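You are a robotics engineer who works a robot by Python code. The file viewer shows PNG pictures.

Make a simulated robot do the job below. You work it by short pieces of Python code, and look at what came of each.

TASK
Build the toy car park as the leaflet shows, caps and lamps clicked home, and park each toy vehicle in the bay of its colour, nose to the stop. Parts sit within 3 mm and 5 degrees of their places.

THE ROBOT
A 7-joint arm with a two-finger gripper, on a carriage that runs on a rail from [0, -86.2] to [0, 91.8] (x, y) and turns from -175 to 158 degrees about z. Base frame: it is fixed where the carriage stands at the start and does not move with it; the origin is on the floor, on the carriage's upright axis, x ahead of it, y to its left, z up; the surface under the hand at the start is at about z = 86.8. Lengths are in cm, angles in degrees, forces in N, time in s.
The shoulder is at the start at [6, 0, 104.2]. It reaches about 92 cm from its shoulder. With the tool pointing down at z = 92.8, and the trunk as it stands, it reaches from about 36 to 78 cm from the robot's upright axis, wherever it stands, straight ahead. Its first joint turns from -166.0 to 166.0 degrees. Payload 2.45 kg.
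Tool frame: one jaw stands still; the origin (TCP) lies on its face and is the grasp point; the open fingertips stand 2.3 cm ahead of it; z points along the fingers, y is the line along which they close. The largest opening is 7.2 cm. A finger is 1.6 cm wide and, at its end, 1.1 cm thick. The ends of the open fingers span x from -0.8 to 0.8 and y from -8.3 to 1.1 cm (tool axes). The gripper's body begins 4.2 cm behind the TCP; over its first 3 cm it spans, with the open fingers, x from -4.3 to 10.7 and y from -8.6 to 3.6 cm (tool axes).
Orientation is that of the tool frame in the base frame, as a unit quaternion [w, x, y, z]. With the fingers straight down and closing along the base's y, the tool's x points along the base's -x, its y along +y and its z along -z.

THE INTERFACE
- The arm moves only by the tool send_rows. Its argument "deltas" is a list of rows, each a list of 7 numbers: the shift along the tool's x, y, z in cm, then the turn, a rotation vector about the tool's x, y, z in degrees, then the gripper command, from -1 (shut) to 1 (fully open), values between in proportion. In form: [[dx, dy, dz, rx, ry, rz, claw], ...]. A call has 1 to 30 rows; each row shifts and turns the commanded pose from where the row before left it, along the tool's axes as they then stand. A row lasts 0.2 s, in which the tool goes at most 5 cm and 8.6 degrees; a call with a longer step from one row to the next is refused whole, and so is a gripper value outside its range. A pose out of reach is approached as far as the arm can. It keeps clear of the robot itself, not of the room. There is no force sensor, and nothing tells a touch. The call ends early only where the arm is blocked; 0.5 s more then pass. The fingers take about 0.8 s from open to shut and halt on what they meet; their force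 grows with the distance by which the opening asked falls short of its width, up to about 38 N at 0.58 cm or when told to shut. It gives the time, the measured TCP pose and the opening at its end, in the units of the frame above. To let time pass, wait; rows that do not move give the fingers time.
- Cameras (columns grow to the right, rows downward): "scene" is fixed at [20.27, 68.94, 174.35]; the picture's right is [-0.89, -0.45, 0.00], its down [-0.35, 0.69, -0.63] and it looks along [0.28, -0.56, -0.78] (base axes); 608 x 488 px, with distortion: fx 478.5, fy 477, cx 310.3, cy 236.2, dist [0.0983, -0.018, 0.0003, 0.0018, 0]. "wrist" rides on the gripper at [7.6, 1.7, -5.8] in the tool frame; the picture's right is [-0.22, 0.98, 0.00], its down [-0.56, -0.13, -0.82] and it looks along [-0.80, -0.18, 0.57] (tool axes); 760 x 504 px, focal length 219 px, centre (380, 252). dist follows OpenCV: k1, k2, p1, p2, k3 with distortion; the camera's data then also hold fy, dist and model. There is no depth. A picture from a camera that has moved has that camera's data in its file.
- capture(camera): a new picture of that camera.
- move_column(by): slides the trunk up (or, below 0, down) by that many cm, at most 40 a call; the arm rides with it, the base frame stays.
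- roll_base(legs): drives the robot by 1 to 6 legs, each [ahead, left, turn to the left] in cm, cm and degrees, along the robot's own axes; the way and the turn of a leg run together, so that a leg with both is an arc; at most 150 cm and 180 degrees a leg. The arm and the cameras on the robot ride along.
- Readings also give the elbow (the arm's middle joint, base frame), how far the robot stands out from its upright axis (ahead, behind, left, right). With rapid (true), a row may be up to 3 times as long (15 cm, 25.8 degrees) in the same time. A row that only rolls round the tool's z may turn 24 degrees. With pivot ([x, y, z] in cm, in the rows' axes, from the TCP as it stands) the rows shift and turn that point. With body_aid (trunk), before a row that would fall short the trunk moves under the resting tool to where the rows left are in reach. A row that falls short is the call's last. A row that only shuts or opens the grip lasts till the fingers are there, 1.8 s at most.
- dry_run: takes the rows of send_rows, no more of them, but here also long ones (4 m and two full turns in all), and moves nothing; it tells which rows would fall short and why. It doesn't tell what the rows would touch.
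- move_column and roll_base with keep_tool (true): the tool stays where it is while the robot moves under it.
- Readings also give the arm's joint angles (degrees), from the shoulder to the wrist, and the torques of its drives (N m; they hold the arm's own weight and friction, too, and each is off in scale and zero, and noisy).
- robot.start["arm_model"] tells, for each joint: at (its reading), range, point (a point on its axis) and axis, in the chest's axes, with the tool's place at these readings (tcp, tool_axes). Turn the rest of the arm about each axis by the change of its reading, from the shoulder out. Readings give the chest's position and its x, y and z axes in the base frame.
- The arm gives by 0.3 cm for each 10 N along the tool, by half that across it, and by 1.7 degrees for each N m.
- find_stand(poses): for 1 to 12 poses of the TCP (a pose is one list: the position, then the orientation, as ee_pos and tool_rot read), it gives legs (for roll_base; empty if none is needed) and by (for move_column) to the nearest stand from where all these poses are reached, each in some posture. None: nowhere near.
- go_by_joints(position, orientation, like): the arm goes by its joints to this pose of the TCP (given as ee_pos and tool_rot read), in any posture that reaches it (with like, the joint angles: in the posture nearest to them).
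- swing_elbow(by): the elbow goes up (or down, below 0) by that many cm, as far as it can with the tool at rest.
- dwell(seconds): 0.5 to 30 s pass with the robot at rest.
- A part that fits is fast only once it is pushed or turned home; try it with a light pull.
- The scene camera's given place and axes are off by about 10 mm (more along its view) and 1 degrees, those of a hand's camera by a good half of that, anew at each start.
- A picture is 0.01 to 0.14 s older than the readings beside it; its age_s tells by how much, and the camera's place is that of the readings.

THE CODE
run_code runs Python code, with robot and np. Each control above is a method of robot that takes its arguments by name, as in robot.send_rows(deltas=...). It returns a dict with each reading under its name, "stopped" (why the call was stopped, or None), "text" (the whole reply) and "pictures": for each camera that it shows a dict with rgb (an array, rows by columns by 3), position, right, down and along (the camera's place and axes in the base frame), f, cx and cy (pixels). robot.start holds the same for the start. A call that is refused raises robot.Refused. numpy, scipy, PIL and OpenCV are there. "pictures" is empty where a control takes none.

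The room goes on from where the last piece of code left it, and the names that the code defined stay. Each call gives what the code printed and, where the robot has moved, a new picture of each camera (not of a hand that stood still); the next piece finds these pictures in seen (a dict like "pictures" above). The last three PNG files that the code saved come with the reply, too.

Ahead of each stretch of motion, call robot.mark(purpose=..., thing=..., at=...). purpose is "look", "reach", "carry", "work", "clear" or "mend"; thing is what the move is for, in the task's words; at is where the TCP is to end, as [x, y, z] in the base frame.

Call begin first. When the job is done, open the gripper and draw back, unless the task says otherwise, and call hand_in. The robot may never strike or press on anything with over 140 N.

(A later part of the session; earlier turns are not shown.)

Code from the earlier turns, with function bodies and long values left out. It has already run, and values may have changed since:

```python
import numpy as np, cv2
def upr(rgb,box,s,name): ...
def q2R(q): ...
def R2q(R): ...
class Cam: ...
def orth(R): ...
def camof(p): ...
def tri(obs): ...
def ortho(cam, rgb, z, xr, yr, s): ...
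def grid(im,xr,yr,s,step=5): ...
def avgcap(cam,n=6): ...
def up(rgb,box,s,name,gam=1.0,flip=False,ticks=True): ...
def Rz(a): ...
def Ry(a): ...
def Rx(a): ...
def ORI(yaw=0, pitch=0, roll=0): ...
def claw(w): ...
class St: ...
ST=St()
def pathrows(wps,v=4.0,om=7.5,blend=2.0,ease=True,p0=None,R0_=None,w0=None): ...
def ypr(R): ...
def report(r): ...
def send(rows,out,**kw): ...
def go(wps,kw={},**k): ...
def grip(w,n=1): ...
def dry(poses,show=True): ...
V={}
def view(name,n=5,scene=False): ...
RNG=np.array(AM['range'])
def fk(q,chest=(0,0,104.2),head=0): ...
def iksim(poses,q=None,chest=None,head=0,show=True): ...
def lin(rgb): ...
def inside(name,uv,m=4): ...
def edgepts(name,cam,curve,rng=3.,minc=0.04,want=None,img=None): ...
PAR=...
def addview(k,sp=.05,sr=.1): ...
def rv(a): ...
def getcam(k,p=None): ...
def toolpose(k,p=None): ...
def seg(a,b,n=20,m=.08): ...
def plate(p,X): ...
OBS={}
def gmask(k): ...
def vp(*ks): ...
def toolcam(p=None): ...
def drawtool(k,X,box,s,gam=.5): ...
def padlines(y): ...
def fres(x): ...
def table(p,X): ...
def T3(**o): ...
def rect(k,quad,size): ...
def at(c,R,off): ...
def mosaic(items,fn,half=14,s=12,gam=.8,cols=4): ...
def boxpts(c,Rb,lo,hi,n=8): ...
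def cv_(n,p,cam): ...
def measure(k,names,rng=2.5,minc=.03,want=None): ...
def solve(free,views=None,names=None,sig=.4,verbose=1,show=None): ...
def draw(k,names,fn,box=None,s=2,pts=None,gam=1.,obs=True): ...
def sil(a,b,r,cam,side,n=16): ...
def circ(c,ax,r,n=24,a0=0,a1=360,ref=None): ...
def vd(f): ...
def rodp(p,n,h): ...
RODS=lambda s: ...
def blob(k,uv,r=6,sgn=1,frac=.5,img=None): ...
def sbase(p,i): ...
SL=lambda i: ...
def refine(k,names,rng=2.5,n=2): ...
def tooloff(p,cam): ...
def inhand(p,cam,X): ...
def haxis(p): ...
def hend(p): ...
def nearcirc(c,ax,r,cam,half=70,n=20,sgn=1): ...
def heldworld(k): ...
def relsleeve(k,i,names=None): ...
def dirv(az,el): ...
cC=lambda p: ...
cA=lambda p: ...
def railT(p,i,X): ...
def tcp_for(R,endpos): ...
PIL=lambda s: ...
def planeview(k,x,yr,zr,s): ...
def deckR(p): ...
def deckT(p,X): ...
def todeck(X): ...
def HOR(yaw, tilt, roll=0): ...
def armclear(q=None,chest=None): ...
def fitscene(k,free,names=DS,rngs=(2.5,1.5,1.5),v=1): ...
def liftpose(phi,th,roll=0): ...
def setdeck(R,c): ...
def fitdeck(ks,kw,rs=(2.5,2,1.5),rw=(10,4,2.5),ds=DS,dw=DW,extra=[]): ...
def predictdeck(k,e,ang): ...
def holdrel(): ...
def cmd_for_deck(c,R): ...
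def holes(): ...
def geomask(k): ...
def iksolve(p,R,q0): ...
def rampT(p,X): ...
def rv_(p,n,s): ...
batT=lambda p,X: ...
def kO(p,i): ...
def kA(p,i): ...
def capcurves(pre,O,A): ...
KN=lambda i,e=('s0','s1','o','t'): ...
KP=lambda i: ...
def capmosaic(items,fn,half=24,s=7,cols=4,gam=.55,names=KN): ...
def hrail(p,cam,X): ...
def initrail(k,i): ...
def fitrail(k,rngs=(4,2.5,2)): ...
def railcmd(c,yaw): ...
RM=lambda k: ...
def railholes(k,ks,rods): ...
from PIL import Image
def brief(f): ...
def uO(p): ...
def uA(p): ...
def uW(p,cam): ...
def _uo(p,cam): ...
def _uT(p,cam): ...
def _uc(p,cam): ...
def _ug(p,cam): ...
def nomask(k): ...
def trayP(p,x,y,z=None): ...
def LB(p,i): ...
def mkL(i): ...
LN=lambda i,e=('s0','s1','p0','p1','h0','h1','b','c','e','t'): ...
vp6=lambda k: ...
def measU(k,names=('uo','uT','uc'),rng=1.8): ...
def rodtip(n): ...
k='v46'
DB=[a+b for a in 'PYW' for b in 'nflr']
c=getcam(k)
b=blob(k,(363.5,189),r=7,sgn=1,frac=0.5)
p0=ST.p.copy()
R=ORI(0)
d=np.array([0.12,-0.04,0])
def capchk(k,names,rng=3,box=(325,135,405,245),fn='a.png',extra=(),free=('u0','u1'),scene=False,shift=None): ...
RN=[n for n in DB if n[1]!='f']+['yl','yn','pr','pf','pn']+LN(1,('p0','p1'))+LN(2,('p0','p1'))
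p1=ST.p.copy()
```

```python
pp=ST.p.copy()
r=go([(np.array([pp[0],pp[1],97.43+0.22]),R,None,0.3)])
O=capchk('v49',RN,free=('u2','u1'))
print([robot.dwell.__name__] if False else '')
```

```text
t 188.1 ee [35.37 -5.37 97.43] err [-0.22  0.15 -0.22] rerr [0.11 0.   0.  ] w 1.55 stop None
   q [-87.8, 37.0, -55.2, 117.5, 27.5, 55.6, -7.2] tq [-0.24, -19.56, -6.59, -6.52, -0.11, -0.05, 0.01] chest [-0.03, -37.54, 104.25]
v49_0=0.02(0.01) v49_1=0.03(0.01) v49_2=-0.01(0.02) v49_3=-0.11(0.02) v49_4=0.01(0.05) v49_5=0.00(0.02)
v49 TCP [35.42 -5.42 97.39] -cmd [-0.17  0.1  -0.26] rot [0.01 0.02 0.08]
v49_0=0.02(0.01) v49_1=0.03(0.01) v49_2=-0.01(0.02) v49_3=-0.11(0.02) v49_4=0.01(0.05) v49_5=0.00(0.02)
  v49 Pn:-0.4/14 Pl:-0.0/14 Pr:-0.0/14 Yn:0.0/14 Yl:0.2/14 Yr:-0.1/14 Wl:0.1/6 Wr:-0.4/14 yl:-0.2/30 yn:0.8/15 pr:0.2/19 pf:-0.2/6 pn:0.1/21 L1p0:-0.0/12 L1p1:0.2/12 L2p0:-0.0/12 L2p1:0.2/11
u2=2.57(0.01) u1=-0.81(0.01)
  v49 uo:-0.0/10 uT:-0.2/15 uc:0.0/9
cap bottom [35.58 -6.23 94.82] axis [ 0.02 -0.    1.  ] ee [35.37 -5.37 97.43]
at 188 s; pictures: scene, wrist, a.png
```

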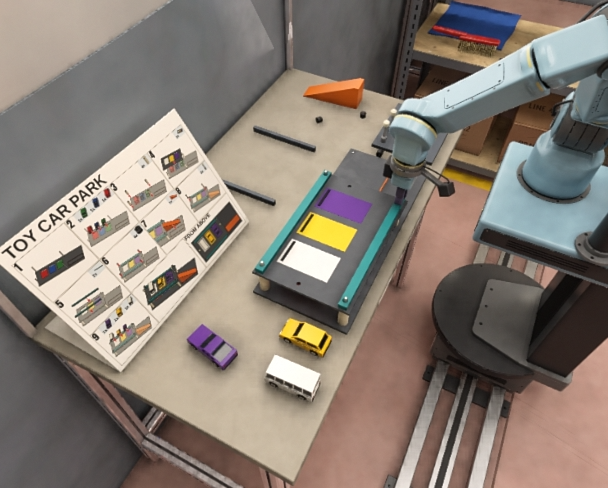

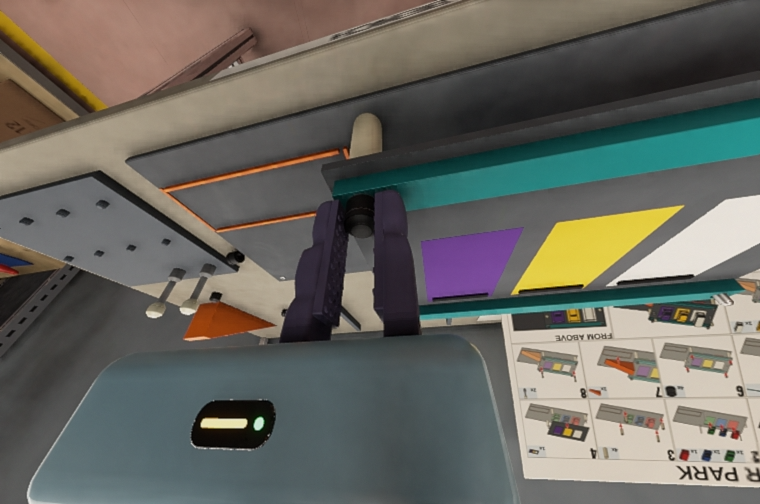

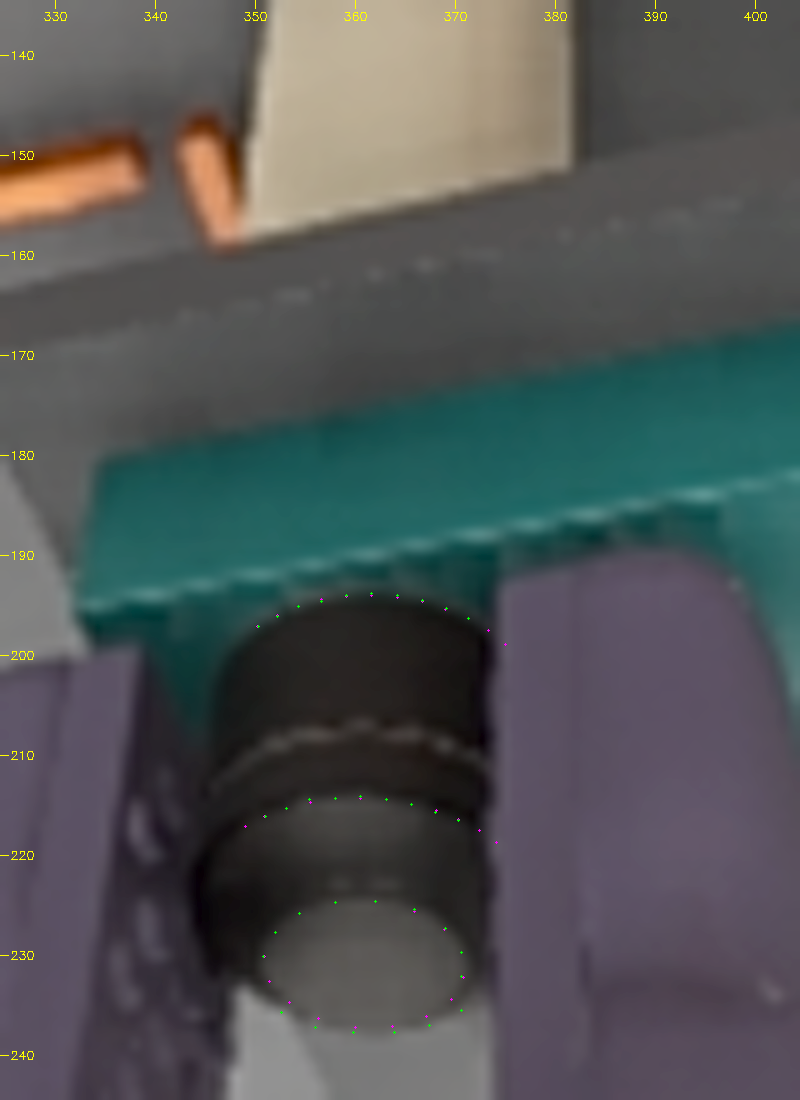

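```python
print(RNG)
O3=kO(PAR,3);A3=kA(PAR,3); print(O3,A3,PAR['k3a'])
def lyingpose(i,yaw,pitch,s=0.85,past=0.25,off=0.0):
    R=ORI(yaw,pitch); c=kO(PAR,i)+kA(PAR,i)*s
    return c-R@np.array([0,-0.8-off,2.3-past]),R
p3,R3=lyingpose(3,-124,-38); print(p3)
Rp=ORI(95,52); pA=np.array([53.46,-6.21,94.8+.85])-Rp@np.array([0,-.8,2.05])
seq=[((40,-10,103),ORI(-15)),((55,-25,103),ORI(-70,-15)),(p3+[0,0,8],R3),(p3,R3),(p3+[0,0,12],R3),((60,-24,104),ORI(-60,-10)),((56,-16,104),ORI(20,10)),(pA+[0,-2,5],ORI(80,40)),(pA,Rp)]
iksim(seq)
```

```text
[[-164.  164.]
 [ -84.  118.]
 [-147.  147.]
 [   2.  147.]
 [-164.  164.]
 [-164.  164.]
 [-172.  172.]]
[ 68.56 -32.46  86.84] [-0.56 -0.83  0.  ] -123.93642217735788
[ 68.04 -34.66  88.45]
[ 40. -10. 103.] [-15.  -0.   0.] q [-85.  34. -64. 113.  20.  66.  -0.] elb [ 12. -14. 137.] err 0.0 
[ 55. -25. 103.] [-70. -15.   0.] q [-48.  45. -63.  98.  27.  91.  12.] elb [ 28. -17. 132.] err 0.0 
[ 68.04 -34.66  96.45] [-124.  -38.   -0.] q [-29.  61. -63.  92.  67.  95.  34.] elb [ 39. -23. 122.] err 0.0 
[ 68.04 -34.66  88.45] [-124.  -38.   -0.] q [-27.  68. -59.  93.  75.  92.  30.] elb [ 42. -23. 118.] err 0.0 
[ 68.04 -34.66 100.45] [-124.  -38.   -0.] q [-29.  58. -65.  90.  63.  97.  37.] elb [ 38. -23. 125.] err 0.0 
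[ 60. -24. 104.] [-60. -10.  -0.] q [-44.  49. -60.  85.  21.  95.   9.] elb [ 31. -18. 130.] err 0.0 
[ 56. -16. 104.] [20. 10.  0.] q [-54.  36. -46.  97.  18.  59. -40.] elb [ 23. -18. 136.] err 0.0 
[ 52.8   -9.89 101.91] [80. 40.  0.] q [ -22.   30.   -3.  109.   54.   46. -125.] elb [ 28. -29. 138.] err 0.0 
[52.8  -7.89 96.91] [95. 52. -0.] q [ -13.   40.    7.  106.   57.   57. -150.] elb [ 34. -31. 133.] err 0.0
at 188 s; pictures: none, as the robot has not moved
```

```python
def placepose(n,yaw,pitch,s=0.9,past=0.4,h=0):
    R=ORI(yaw,pitch); c=rodp(PAR,n,0); c[2]=94.8+s+h
    return c-R@np.array([0,-0.8,2.3-past]),R
print('k3 -> A, camera on top')
p3,R3=lyingpose(3,56,10,s=.9,past=.4)
for yw in (-90,-70,-110):
    pA,Rp=placepose('A',yw,-80)
    iksim([((45,-15,102),ORI(15)),(p3+[0,0,8],R3),(p3,R3),(p3+[0,0,12],ORI(40,0)),((62,-20,103),ORI(-30,-30)),(pA+[0,-2,5],ORI(yw+10,-70)),(pA,Rp)]); print()
print('k3 -> A, camera below')
p3b,R3b=lyingpose(3,-124,-25,s=.9,past=.3)
pA,Rp=placepose('A',88,65,past=.3)
iksim([((40,-10,103),ORI(-15)),((55,-25,103),ORI(-70,-15)),(p3b+[0,0,8],R3b),(p3b,R3b),(p3b+[0,0,12],R3b),((60,-24,104),ORI(-60,-10)),((56,-16,104),ORI(20,10)),(pA+[0,-2,5],ORI(80,50)),(pA,Rp)])
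print('k4 -> D')
p4,R4=lyingpose(4,94,8,s=.9,past=.4)
for yw in (180,200,160):
    pD,Rp=placepose('D',yw,-82)
    iksim([((45,-15,102),ORI(45)),(p4+[0,0,8],R4),(p4,R4),(p4+[0,0,12],ORI(94,0)),((40,0,104),ORI(140,-30)),(pD+[-2,-2,5],ORI(yw-10,-70)),(pD,Rp)]); print()
```

```text
k3 -> A, camera on top
[ 45. -15. 102.] [15. -0.  0.] q [-68.  32. -52. 112.  16.  61. -32.] elb [ 17. -17. 137.] err 0.0 
[ 67.21 -33.03  96.71] [56. 10.  0.] q [-18.  47. -28.  82.  18.  63. -95.] elb [ 37. -29. 129.] err 0.0 
[ 67.21 -33.03  88.71] [56. 10.  0.] q [-16.  53. -24.  84.  26.  54. -97.] elb [ 40. -29. 126.] err 0.0 
[ 67.21 -33.03 100.71] [40. -0.  0.] q [-24.  49. -38.  74.   8.  79. -78.] elb [ 37. -26. 129.] err 0.0 
[ 62. -20. 103.] [-30. -30.   0.] q [-32.  58. -47.  61.   2. 131. -28.] elb [ 38. -21. 124.] err 0.0 
[ 54.26 -10.08 101.03] [-80. -70.   0.] q [-45.  56. -53. 102.  50. 138. -15.] elb [ 33. -15. 125.] err 0.0 
[54.26 -8.08 96.03] [-90. -80.   0.] q [-46.  62. -48. 107.  65. 141. -20.] elb [ 34. -13. 121.] err 0.0 

[ 45. -15. 102.] [15. -0.  0.] q [-68.  32. -52. 112.  16.  61. -32.] elb [ 17. -17. 137.] err 0.0 
[ 67.21 -33.03  96.71] [56. 10.  0.] q [-18.  47. -28.  82.  18.  63. -95.] elb [ 37. -29. 129.] err 0.0 
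[ 67.21 -33.03  88.71] [56. 10.  0.] q [-16.  53. -24.  84.  26.  54. -97.] elb [ 40. -29. 126.] err 0.0 
[ 67.21 -33.03 100.71] [40. -0.  0.] q [-24.  49. -38.  74.   8.  79. -78.] elb [ 37. -26. 129.] err 0.0 
[ 62. -20. 103.] [-30. -30.   0.] q [-32.  58. -47.  61.   2. 131. -28.] elb [ 38. -21. 124.] err 0.0 
[ 54.86  -9.7  101.03] [-60. -70.  -0.] q [-37.  57. -41.  86.  28. 145. -22.] elb [ 36. -18. 124.] err 0.0 
[54.86 -7.7  96.03] [-70. -80.   0.] q [-37.  63. -39.  91.  41. 147. -26.] elb [ 37. -17. 120.] err 0.0 

[ 45. -15. 102.] [15. -0.  0.] q [-68.  32. -52. 112.  16.  61. -32.] elb [ 17. -17. 137.] err 0.0 
[ 67.21 -33.03  96.71] [56. 10.  0.] q [-18.  47. -28.  82.  18.  63. -95.] elb [ 37. -29. 129.] err 0.0 
[ 67.21 -33.03  88.71] [56. 10.  0.] q [-16.  53. -24.  84.  26.  54. -97.] elb [ 40. -29. 126.] err 0.0 
[ 67.21 -33.03 100.71] [40. -0.  0.] q [-24.  49. -38.  74.   8.  79. -78.] elb [ 37. -26. 129.] err 0.0 
[ 62. -20. 103.] [-30. -30.   0.] q [-32.  58. -47.  61.   2. 131. -28.] elb [ 38. -21. 124.] err 0.0 
[ 53.58 -10.25 101.03] [-100.  -70.   -0.] q [-56.  58. -64. 115.  72. 132.  -4.] elb [ 29. -10. 124.] err 0.0 
[53.58 -8.25 96.03] [-110.  -80.    0.] q [-58.  65. -57. 120.  91. 136.  -8.] elb [ 29.  -7. 119.] err 0.0 

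k3 -> A, camera below
[ 40. -10. 103.] [-15.  -0.   0.] q [-85.  34. -64. 113.  20.  66.  -0.] elb [ 12. -14. 137.] err 0.0 
[ 55. -25. 103.] [-70. -15.   0.] q [-48.  45. -63.  98.  27.  91.  12.] elb [ 28. -17. 132.] err 0.0 
[ 68.25 -34.35  96.65] [-124.  -25.    0.] q [-32.  64. -69.  86.  58.  94.  45.] elb [ 39. -21. 121.] err 0.0 
[ 68.25 -34.35  88.65] [-124.  -25.    0.] q [-31.  71. -65.  88.  67.  90.  41.] elb [ 41. -20. 116.] err 0.0 
[ 68.25 -34.35 100.65] [-124.  -25.    0.] q [-32.  61. -70.  84.  53.  97.  47.] elb [ 38. -21. 123.] err 0.0 
[ 60. -24. 104.] [-60. -10.  -0.] q [-44.  49. -60.  85.  21.  95.   9.] elb [ 31. -18. 130.] err 0.0 
[ 56. -16. 104.] [20. 10.  0.] q [-54.  36. -46.  97.  18.  59. -40.] elb [ 23. -18. 136.] err 0.0 
[ 52.6  -10.   101.55] [80. 50.  0.] q [ -16.   31.    1.  113.   69.   50. -143.] elb [ 29. -31. 137.] err 0.0 
[52.6  -8.   96.55] [88. 65.  0.] q [  -9.   43.   10.  112.   74.   63. -168.] elb [ 36. -32. 131.] err 0.0 
k4 -> D
[ 45. -15. 102.] [45. -0.  0.] q [-63.  29. -44. 112.  10.  58. -55.] elb [ 18. -19. 138.] err 0.0 
[ 46.85 -28.2   96.72] [94.  8.  0.] q [ -27.   26.  -22.  122.   19.   43. -123.] elb [ 25. -29. 139.] err 0.0 
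[ 46.85 -28.2   88.72] [94.  8.  0.] q [ -21.   35.  -14.  124.   32.   30. -129.] elb [ 31. -29. 135.] err 0.0 
[ 46.85 -28.2  100.72] [94. -0.  0.] q [ -39.   23.  -32.  119.    5.   50. -112.] elb [ 22. -27. 140.] err 0.0 
[ 40.   0. 104.] [140. -30.   0.] q [-82.  34. -35.  99. -31.  62. -96.] elb [ 12. -13. 136.] err 0.0 
[ 31.55  19.98 100.96] [170. -70.   0.] q [-106.   61.  -46.   80.  -56.   65.  -83.] elb [ -2.  -1. 121.] err 0.0 
[33.55 21.98 95.96] [180. -82.   0.] q [-108.   73.  -52.   81.  -64.   52.  -66.] elb [ -4.   1. 114.] err 0.0 

[ 45. -15. 102.] [45. -0.  0.] q [-63.  29. -44. 112.  10.  58. -55.] elb [ 18. -19. 138.] err 0.0 
[ 46.85 -28.2   96.72] [94.  8.  0.] q [ -27.   26.  -22.  122.   19.   43. -123.] elb [ 25. -29. 139.] err 0.0 
[ 46.85 -28.2   88.72] [94.  8.  0.] q [ -21.   35.  -14.  124.   32.   30. -129.] elb [ 31. -29. 135.] err 0.0 
[ 46.85 -28.2  100.72] [94. -0.  0.] q [ -39.   23.  -32.  119.    5.   50. -112.] elb [ 22. -27. 140.] err 0.0 
[ 40.   0. 104.] [140. -30.   0.] q [-82.  34. -35.  99. -31.  62. -96.] elb [ 12. -13. 136.] err 0.0 
[ 31.94  19.39 100.96] [-170.  -70.    0.] q [-113.   59.  -55.   96.  -63.   32.  -64.] elb [ -5.  -3. 123.] err 0.0 
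[33.94 21.39 95.96] [-160.  -82.   -0.] q [-119.   86.  -77.   98.  -71.    7.  -25.] elb [-11.  -0. 106.] err 0.0 

[ 45. -15. 102.] [45. -0.  0.] q [-63.  29. -44. 112.  10.  58. -55.] elb [ 18. -19. 138.] err 0.0 
[ 46.85 -28.2   96.72] [94.  8.  0.] q [ -27.   26.  -22.  122.   19.   43. -123.] elb [ 25. -29. 139.] err 0.0 
[ 46.85 -28.2   88.72] [94.  8.  0.] q [ -21.   35.  -14.  124.   32.   30. -129.] elb [ 31. -29. 135.] err 0.0 
[ 46.85 -28.2  100.72] [94. -0.  0.] q [ -39.   23.  -32.  119.    5.   50. -112.] elb [ 22. -27. 140.] err 0.0 
[ 40.   0. 104.] [140. -30.   0.] q [-82.  34. -35.  99. -31.  62. -96.] elb [ 12. -13. 136.] err 0.0 
[ 31.39  20.67 100.96] [150. -70.   0.] q [ -99.   69.  -46.   58.  -55.   98. -100.] elb [  3.   1. 116.] err 0.0 
[33.39 22.67 95.96] [160. -82.   0.] q [-100.   77.  -48.   59.  -60.   87.  -90.] elb [  2.   2. 111.] err 0.0
at 188 s; pictures: none, as the robot has not moved
```

```python
R=ORI(0); pp=ST.p.copy(); pp[2]=97.45
robot.mark(purpose='clear',thing='cap',at=list(np.round(pp+[0,.25,3],2)))
r=go([(pp,R,None,0.3)])
r=grip(2.6)
r=go([(pp+[0,.25,.3],R,2.6,0.5),(pp+[0,.25,3.2],R,2.6)])
p3,R3=lyingpose(3,56,10,s=.9,past=.4,off=.45)
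bo=np.array([.2,0,.08])
pre=p3+bo-R3[:,2]*3.6
robot.mark(purpose='reach',thing='cap',at=list(np.round(p3,2)))
r=go([((50,-17,102),ORI(25),2.6),(pre+[-1.5,1.5,4],ORI(54,9),2.6),(pre,R3,2.6)])
k='v50'; view(k,scene=True); V['S14']=dict(rgb=V[k]['scene']); addview(k,.15,.15); geomask(k)
draw(k,KN(3)+['batn','batl','batr','tf','pf','pr','m_hb','m_hblbl','m_kltl','df','dr'],'a.png',s=2,obs=False,gam=.8)
up(V[k]['scene'],(270,30,450,220),5,'b.png',gam=.8)
```

```text
t 188.9 ee [35.37 -5.37 97.43] err [-0.22  0.15 -0.02] rerr [0.11 0.   0.  ] w 1.55 stop None
   q [-87.7, 37.1, -55.1, 117.5, 27.6, 55.5, -7.2] tq [0.38, -16.5, -5.08, -5.82, 0.05, -0.21, -0.04] chest [-0.05, -37.56, 104.29]
t 189.5 ee [35.38 -5.34 97.44] err [-0.21  0.18 -0.01] rerr [0.11 0.   0.  ] w 2.54 stop None
   q [-87.7, 37.1, -55.1, 117.5, 27.5, 55.5, -7.2] tq [-0.06, -16.84, -5.49, -4.97, -0.2, -0.02, -0.04] chest [-0.05, -37.55, 104.28]
t 190.7 ee [ 35.43  -5.19 100.58] err [-0.16  0.08 -0.07] rerr [ 0.11  0.   -0.11] w 2.54 stop None
   q [-90.6, 34.7, -58.9, 115.3, 22.2, 60.6, -5.3] tq [-0.15, -15.58, -4.92, -5.77, -0.06, -0.01, -0.03] chest [-0.05, -37.55, 104.23]
t 194.0 ee [ 66.41 -33.18  92.28] err [-0.27  0.12 -0.05] rerr [-0.04 -0.15 -0.  ] w 2.54 stop None
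   q [-16.6, 49.3, -25.1, 85.7, 22.5, 56.2, -95.7] tq [-0.45, -25.96, -3.81, -6.49, 0.21, -0.27, -0.03] chest [-0.03, -37.55, 104.22]
at 194 s; pictures: scene, wrist, a.png, b.png
```

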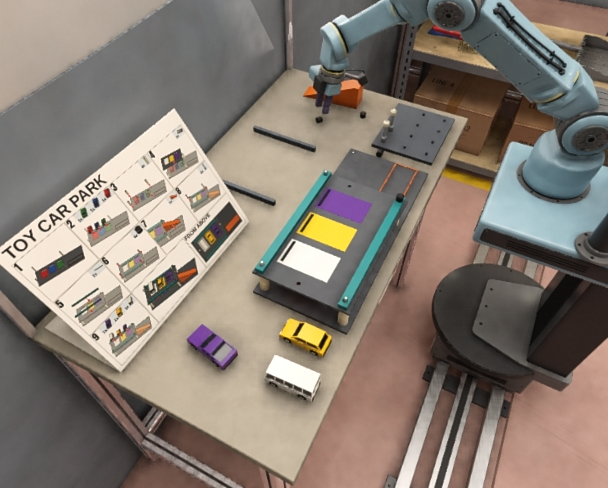

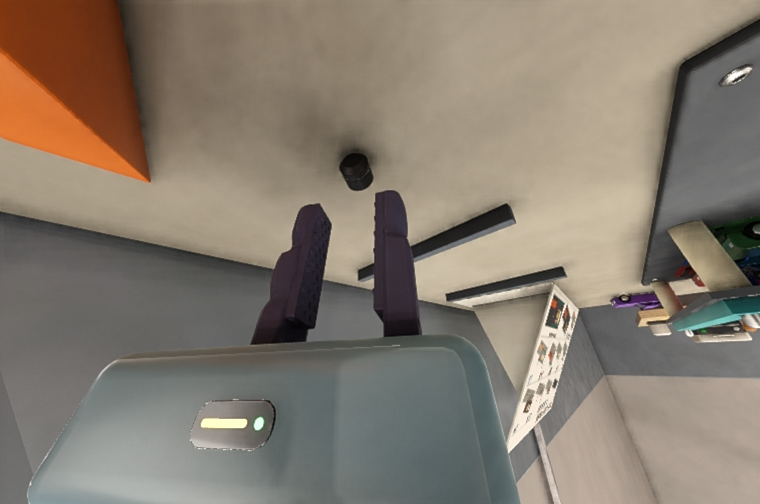

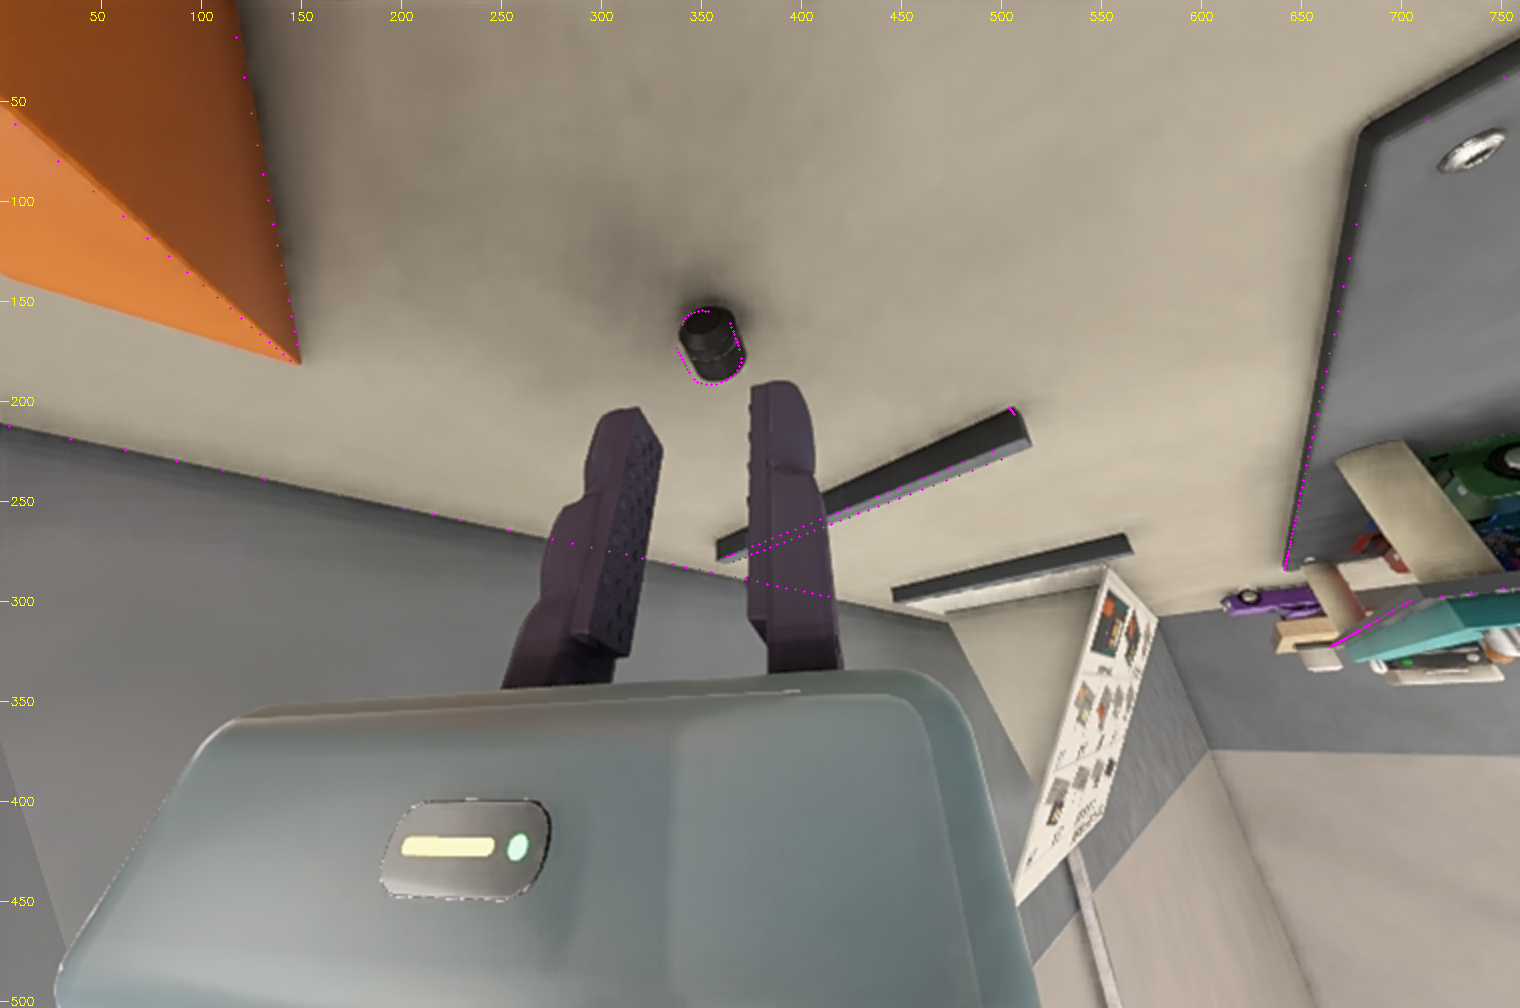

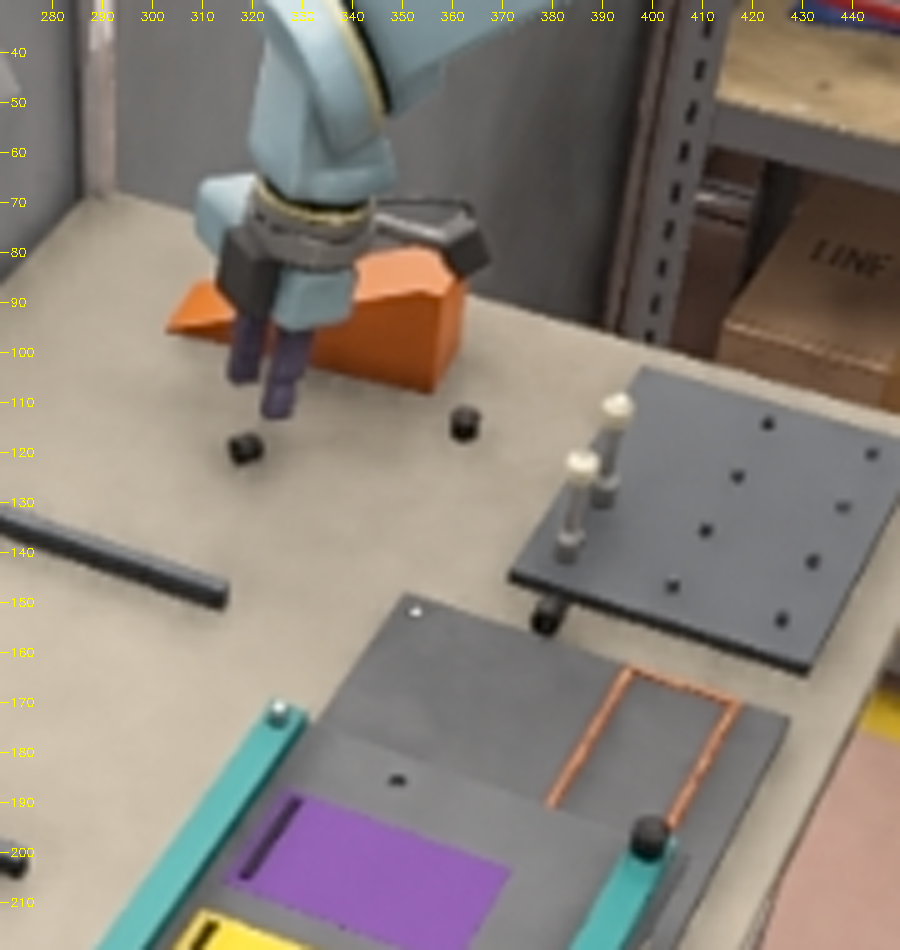

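```python
k='v50'
RN3=['batn','batl','batr','tf','pf','pr','pfb','prb','m_hblbl','m_kltl']+['pilA0','pilA1']
tp,tR=refine(k,RN3,rng=3.5,n=3)
solve(vp6(k),views=[k],verbose=2)
print('ee',V[k]['ee'])
for _ in range(3):
    measure(k,KN(3,('s0','s1','o','T','c')),rng=3 if _==0 else 2)
    solve(['k3x','k3y','k3a'],names=KN(3,('s0','s1','o','T','c')),views=[k],verbose=2)
print('cap in tool',(kO(PAR,3)-tp)@tR,kA(PAR,3)@tR)
draw(k,KN(3,('s0','s1','o','T','c')),'a.png',box=(325,140,385,200),s=14,gam=.55)
draw(k,RN3,'b.png',s=2,gam=.8)
```

```text
v50_0=0.15(0.02) v50_1=-0.04(0.01) v50_2=0.02(0.02) v50_3=0.07(0.05) v50_4=0.06(0.05) v50_5=-0.06(0.03)
v50 TCP [ 66.48 -33.16  92.29] -cmd [-0.2   0.14 -0.04] rot [ 0.09 -0.05 -0.09]
v50_0=0.15(0.02) v50_1=-0.04(0.01) v50_2=0.02(0.02) v50_3=0.07(0.05) v50_4=0.06(0.05) v50_5=-0.06(0.03)
  v50 batn:0.0/6 batl:0.0/16 batr:-0.1/17 tf:-0.3/21 pf:-1.0/32 pfb:0.1/40 m_hblbl:0.0/14 m_kltl:-0.0/17 pilA0:0.2/16 pilA1:-0.4/16
ee [ 66.41 -33.18  92.28]
k3x=68.51(0.01) k3y=-32.45(0.01) k3a=-122.39(1.01)
  v50 k3s0:-0.3/8 k3s1:0.2/8 k3o:0.1/14 k3T:-0.8/12 k3c:0.2/14
k3x=68.53(0.01) k3y=-32.46(0.01) k3a=-125.39(0.91)
  v50 k3s0:-0.2/8 k3s1:0.2/8 k3o:0.1/14 k3T:-0.7/11 k3c:0.2/14
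k3x=68.50(0.01) k3y=-32.44(0.01) k3a=-122.19(0.89)
  v50 k3s0:-0.2/8 k3s1:0.2/8 k3o:0.0/14 k3T:-0.6/11 k3c:0.2/14
cap in tool [-0.74 -1.27  5.67] [ 0.98 -0.03 -0.18]
at 194 s; pictures: a.png, b.png
```

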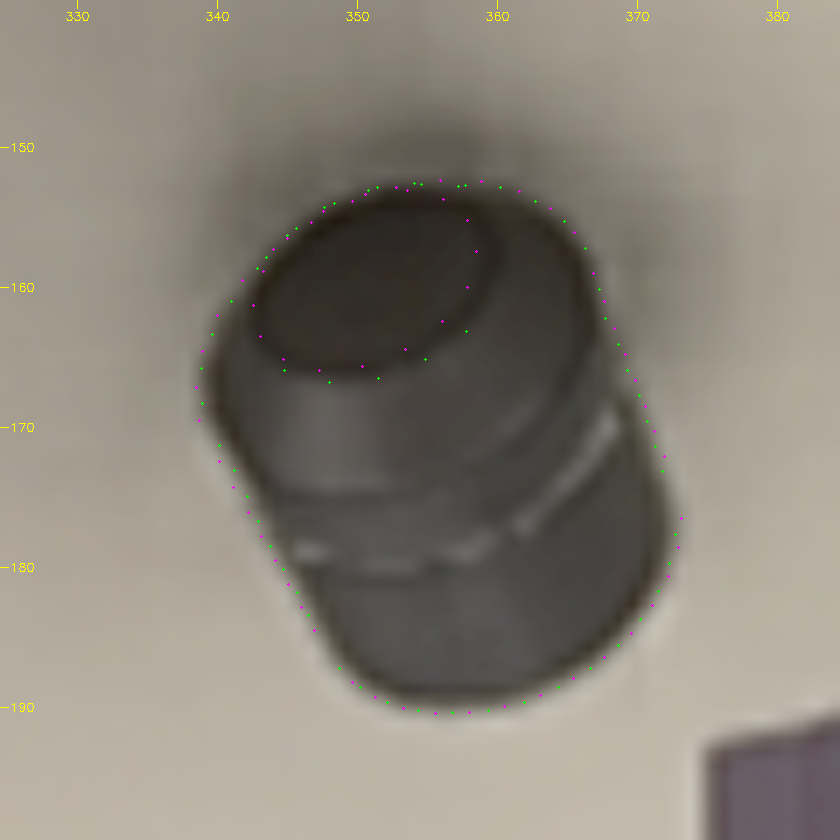

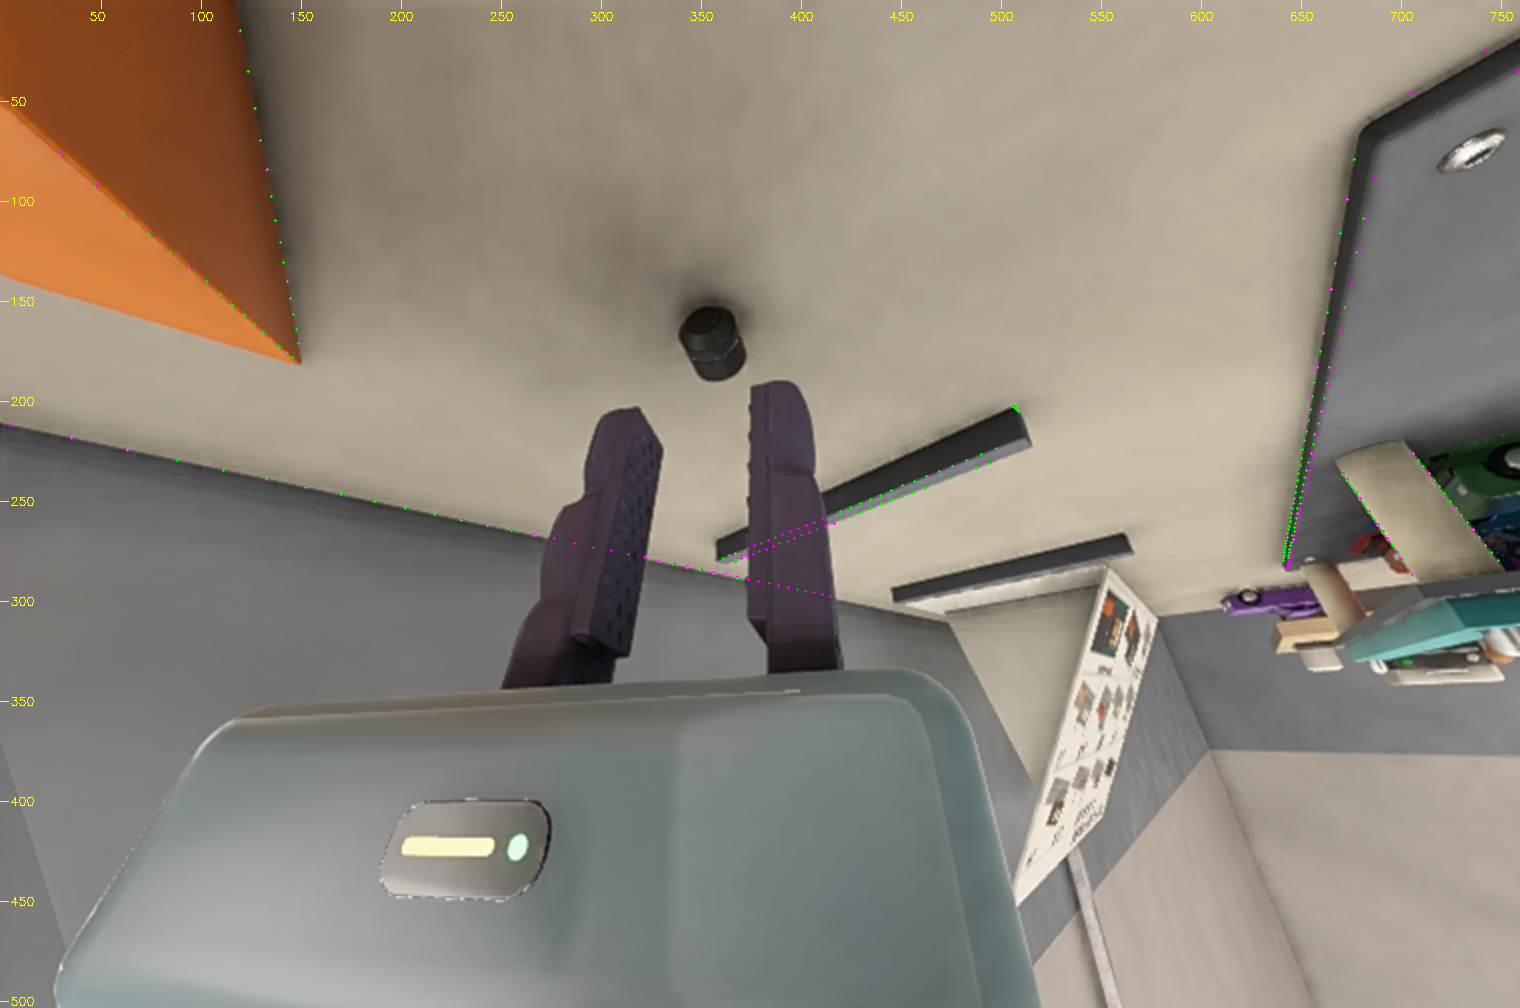

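```python
dT=np.array([0.29,-0.45,3.59])
fin=tp+tR@dT; print(fin)
def rampdist(X):
    a=np.radians(PAR['ma']); d=X-np.array([PAR['mx'],PAR['my'],PAR['tz']])
    x=d[:,0]*np.cos(a)+d[:,1]*np.sin(a); y=-d[:,0]*np.sin(a)+d[:,1]*np.cos(a); z=d[:,2]
    L=PAR['mL']; h=np.clip((L/2-x)/(L-PAR['mF']),0,1)*PAR['mH']
    dx=np.maximum(np.abs(x)-L/2,0); dy=np.maximum(np.abs(y)-PAR['mW']/2,0); dz=np.maximum(z-h,0)*.92
    return np.sqrt(dx**2+dy**2+dz**2)
HOUS=np.array([[x,y,z] for y in np.linspace(0,3.8,5) for x,z in [(7,-5.2),(8.3,-4.2),(9.5,-5.2),(10.7,-6.2),(10,-7.5),(8.5,-8)]])
BODY=np.array([[x,y,z] for x in (-2,2) for y in np.linspace(-8.6,2.8,8) for z in (-4.2,-7.5)])
print('housing',rampdist(fin+HOUS@tR.T).min(),'body',rampdist(fin+BODY@tR.T).min())
```

```text
[ 67.05 -33.13  88.71]
housing 0.7448801447198501 body 3.016745261005396
at 194 s; pictures: none, as the robot has not moved
```

```python
PAR['k3a']=-123.8
off=ST.p-tp
pf_,Rf=lyingpose(3,56,7,s=1.03,past=.42,off=0.02)
pm,_=lyingpose(3,56,7,s=1.03,past=.42,off=0.35)
print(pf_,rampdist(pf_+HOUS@Rf.T).min())
r=go([(pm+off-Rf[:,2]*0.5,Rf,2.6,2.0),(pf_+off,Rf,2.3,0.5)])
r=grip(0.9)
k='g11'; view(k); addview(k,.15,.15); geomask(k)
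tp,tR=refine(k,RN3,rng=3.5,n=3); solve(vp6(k),views=[k],verbose=2)
u=(kO(PAR,3)-tp)@tR; a=kA(PAR,3)@tR; print('ee',V[k]['ee'],'cap in tool',u,a)
PAR.update(u0=u[0],u1=u[1],u2=u[2],ua=83.0,ub=0.0)
print(uA(PAR))
draw(k,KN(3,('s0','s1','o','T','c')),'a.png',box=(325,175,395,245),s=12,gam=.55,obs=False)
draw(k,RN3,'b.png',s=2,gam=.8)
```

```text
[ 67.12 -33.03  88.7 ] 0.878530266189305
t 195.4 ee [ 67.03 -32.98  88.71] err [-0.29  0.19 -0.03] rerr [-0.01  0.12 -0.09] w 2.27 stop None
   q [-17.9, 54.2, -26.7, 83.1, 22.8, 56.0, -94.6] tq [-0.12, -26.61, -3.89, -6.2, 0.13, -0.28, -0.04] chest [-0.05, -37.55, 104.2]
t 196.2 ee [ 67.06 -33.03  88.72] err [-0.26  0.14 -0.02] rerr [-0.01  0.12 -0.09] w 1.56 stop None
   q [-17.8, 54.2, -26.7, 83.0, 22.7, 56.0, -94.6] tq [-0.28, -26.76, -4.01, -6.34, 0.1, -0.19, -0.06] chest [-0.04, -37.55, 104.2]
g11_0=0.02(0.02) g11_1=-0.11(0.05) g11_2=-0.00(0.01) g11_3=0.30(0.04) g11_4=-0.16(0.05) g11_5=-0.04(0.04)
g11 TCP [ 67.11 -32.91  88.64] -cmd [-0.21  0.26 -0.11] rot [ 0.29 -0.19 -0.14]
g11_0=0.02(0.02) g11_1=-0.11(0.05) g11_2=-0.00(0.01) g11_3=0.30(0.04) g11_4=-0.16(0.05) g11_5=-0.04(0.04)
  g11 batn:0.5/6 batl:0.1/16 batr:-0.2/18 tf:0.3/18 pf:-0.7/32 pfb:1.1/39 m_kltl:-0.3/7 pilA1:-0.2/13
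ee [ 67.06 -33.03  88.72] cap in tool [-0.93 -0.89  1.93] [ 0.99 -0.01 -0.13]
[ 0.99  0.   -0.12]
at 196 s; pictures: scene, wrist, a.png, b.png
```

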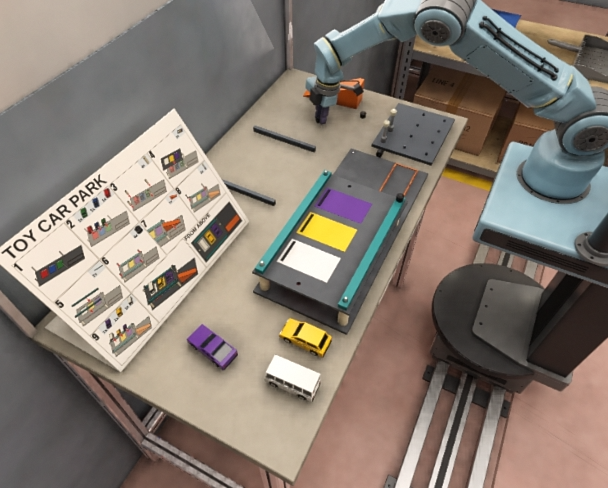

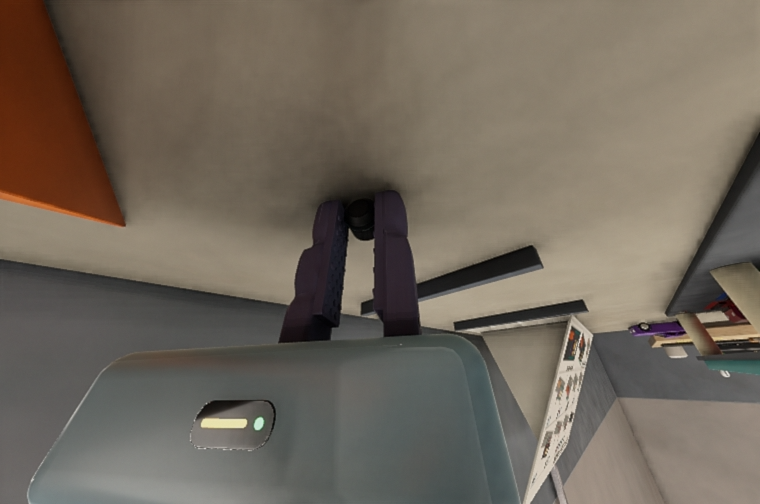

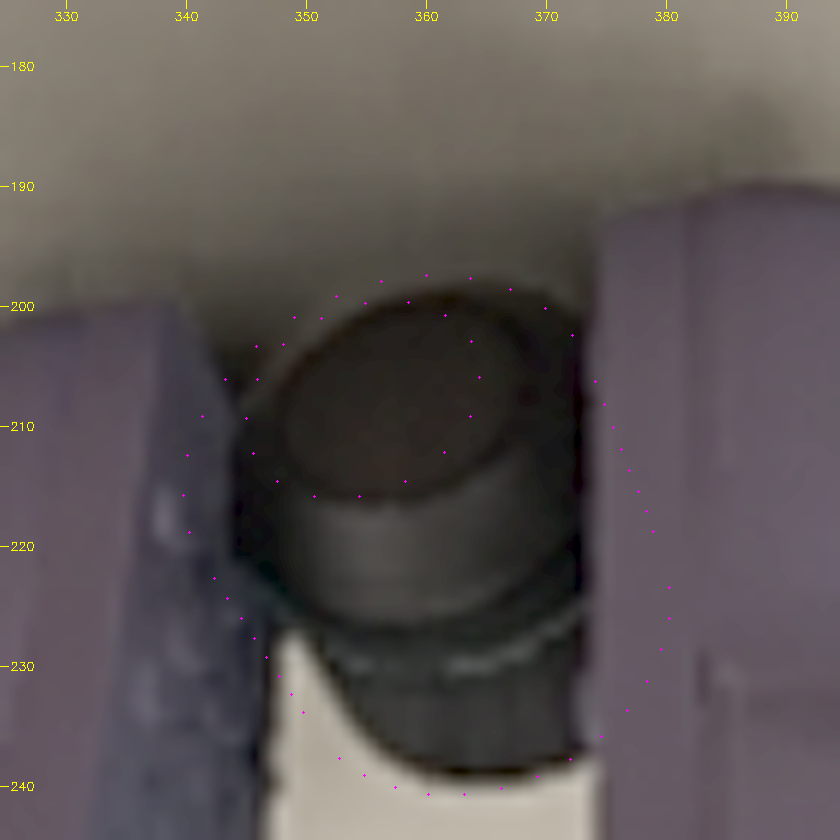

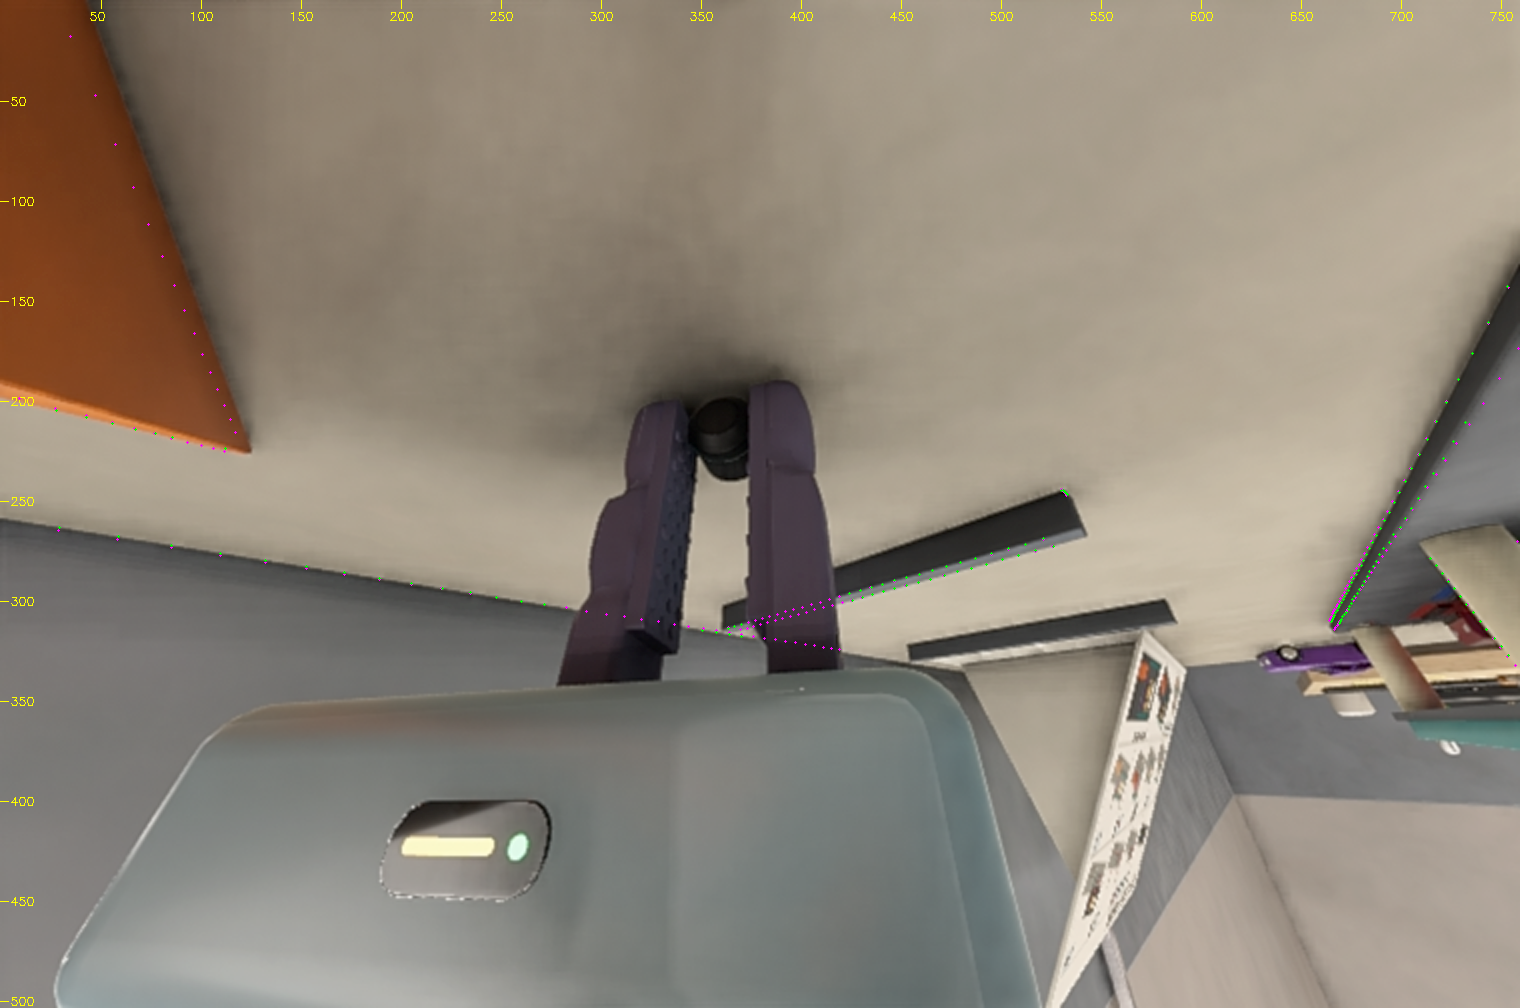

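```python
k='g11'
for i in range(6): PAR['g11_%d'%i]=PAR['v50_%d'%i]
for key in [x for x in OBS if x[0]==k]: OBS.pop(key)
draw(k,RN3,'c.png',s=2,gam=.8,obs=False)
for it in range(3):
    measure(k,['batn','batl','batr','tf','m_hblbl','pilA0','pilA1'],rng=5 if it==0 else 3)
    solve(vp6(k),views=[k],verbose=2 if it==2 else 0)
tp,tR=toolpose(k); print(tp,V[k]['ee'])
u=(kO(PAR,3)-tp)@tR; a=kA(PAR,3)@tR; print('cap in tool',u,a)
draw(k,RN3,'b.png',s=2,gam=.8)
s=seen['scene']['rgb']
a1=up(V['S14']['rgb'],(290,60,380,130),8,'t1.png',gam=.8); a2=up(s,(290,60,380,130),8,'t2.png',gam=.8)
Image.fromarray(np.hstack([np.array(Image.open('t1.png')),np.array(Image.open('t2.png'))])).save('a.png')
import os; os.remove('t1.png'); os.remove('t2.png')
```

```text
g11_0=0.12(0.03) g11_1=-0.06(0.07) g11_2=0.13(0.04) g11_3=-0.06(0.06) g11_4=0.03(0.07) g11_5=0.12(0.08)
  g11 batn:0.1/6 batl:0.1/15 batr:-0.1/18 tf:0.0/18 pilA1:-0.0/12
[ 67.17 -32.88  88.71] [ 67.06 -33.03  88.72]
cap in tool [-0.87 -0.86  1.99] [ 0.99 -0.   -0.12]
at 196 s; pictures: c.png, b.png, a.png
```

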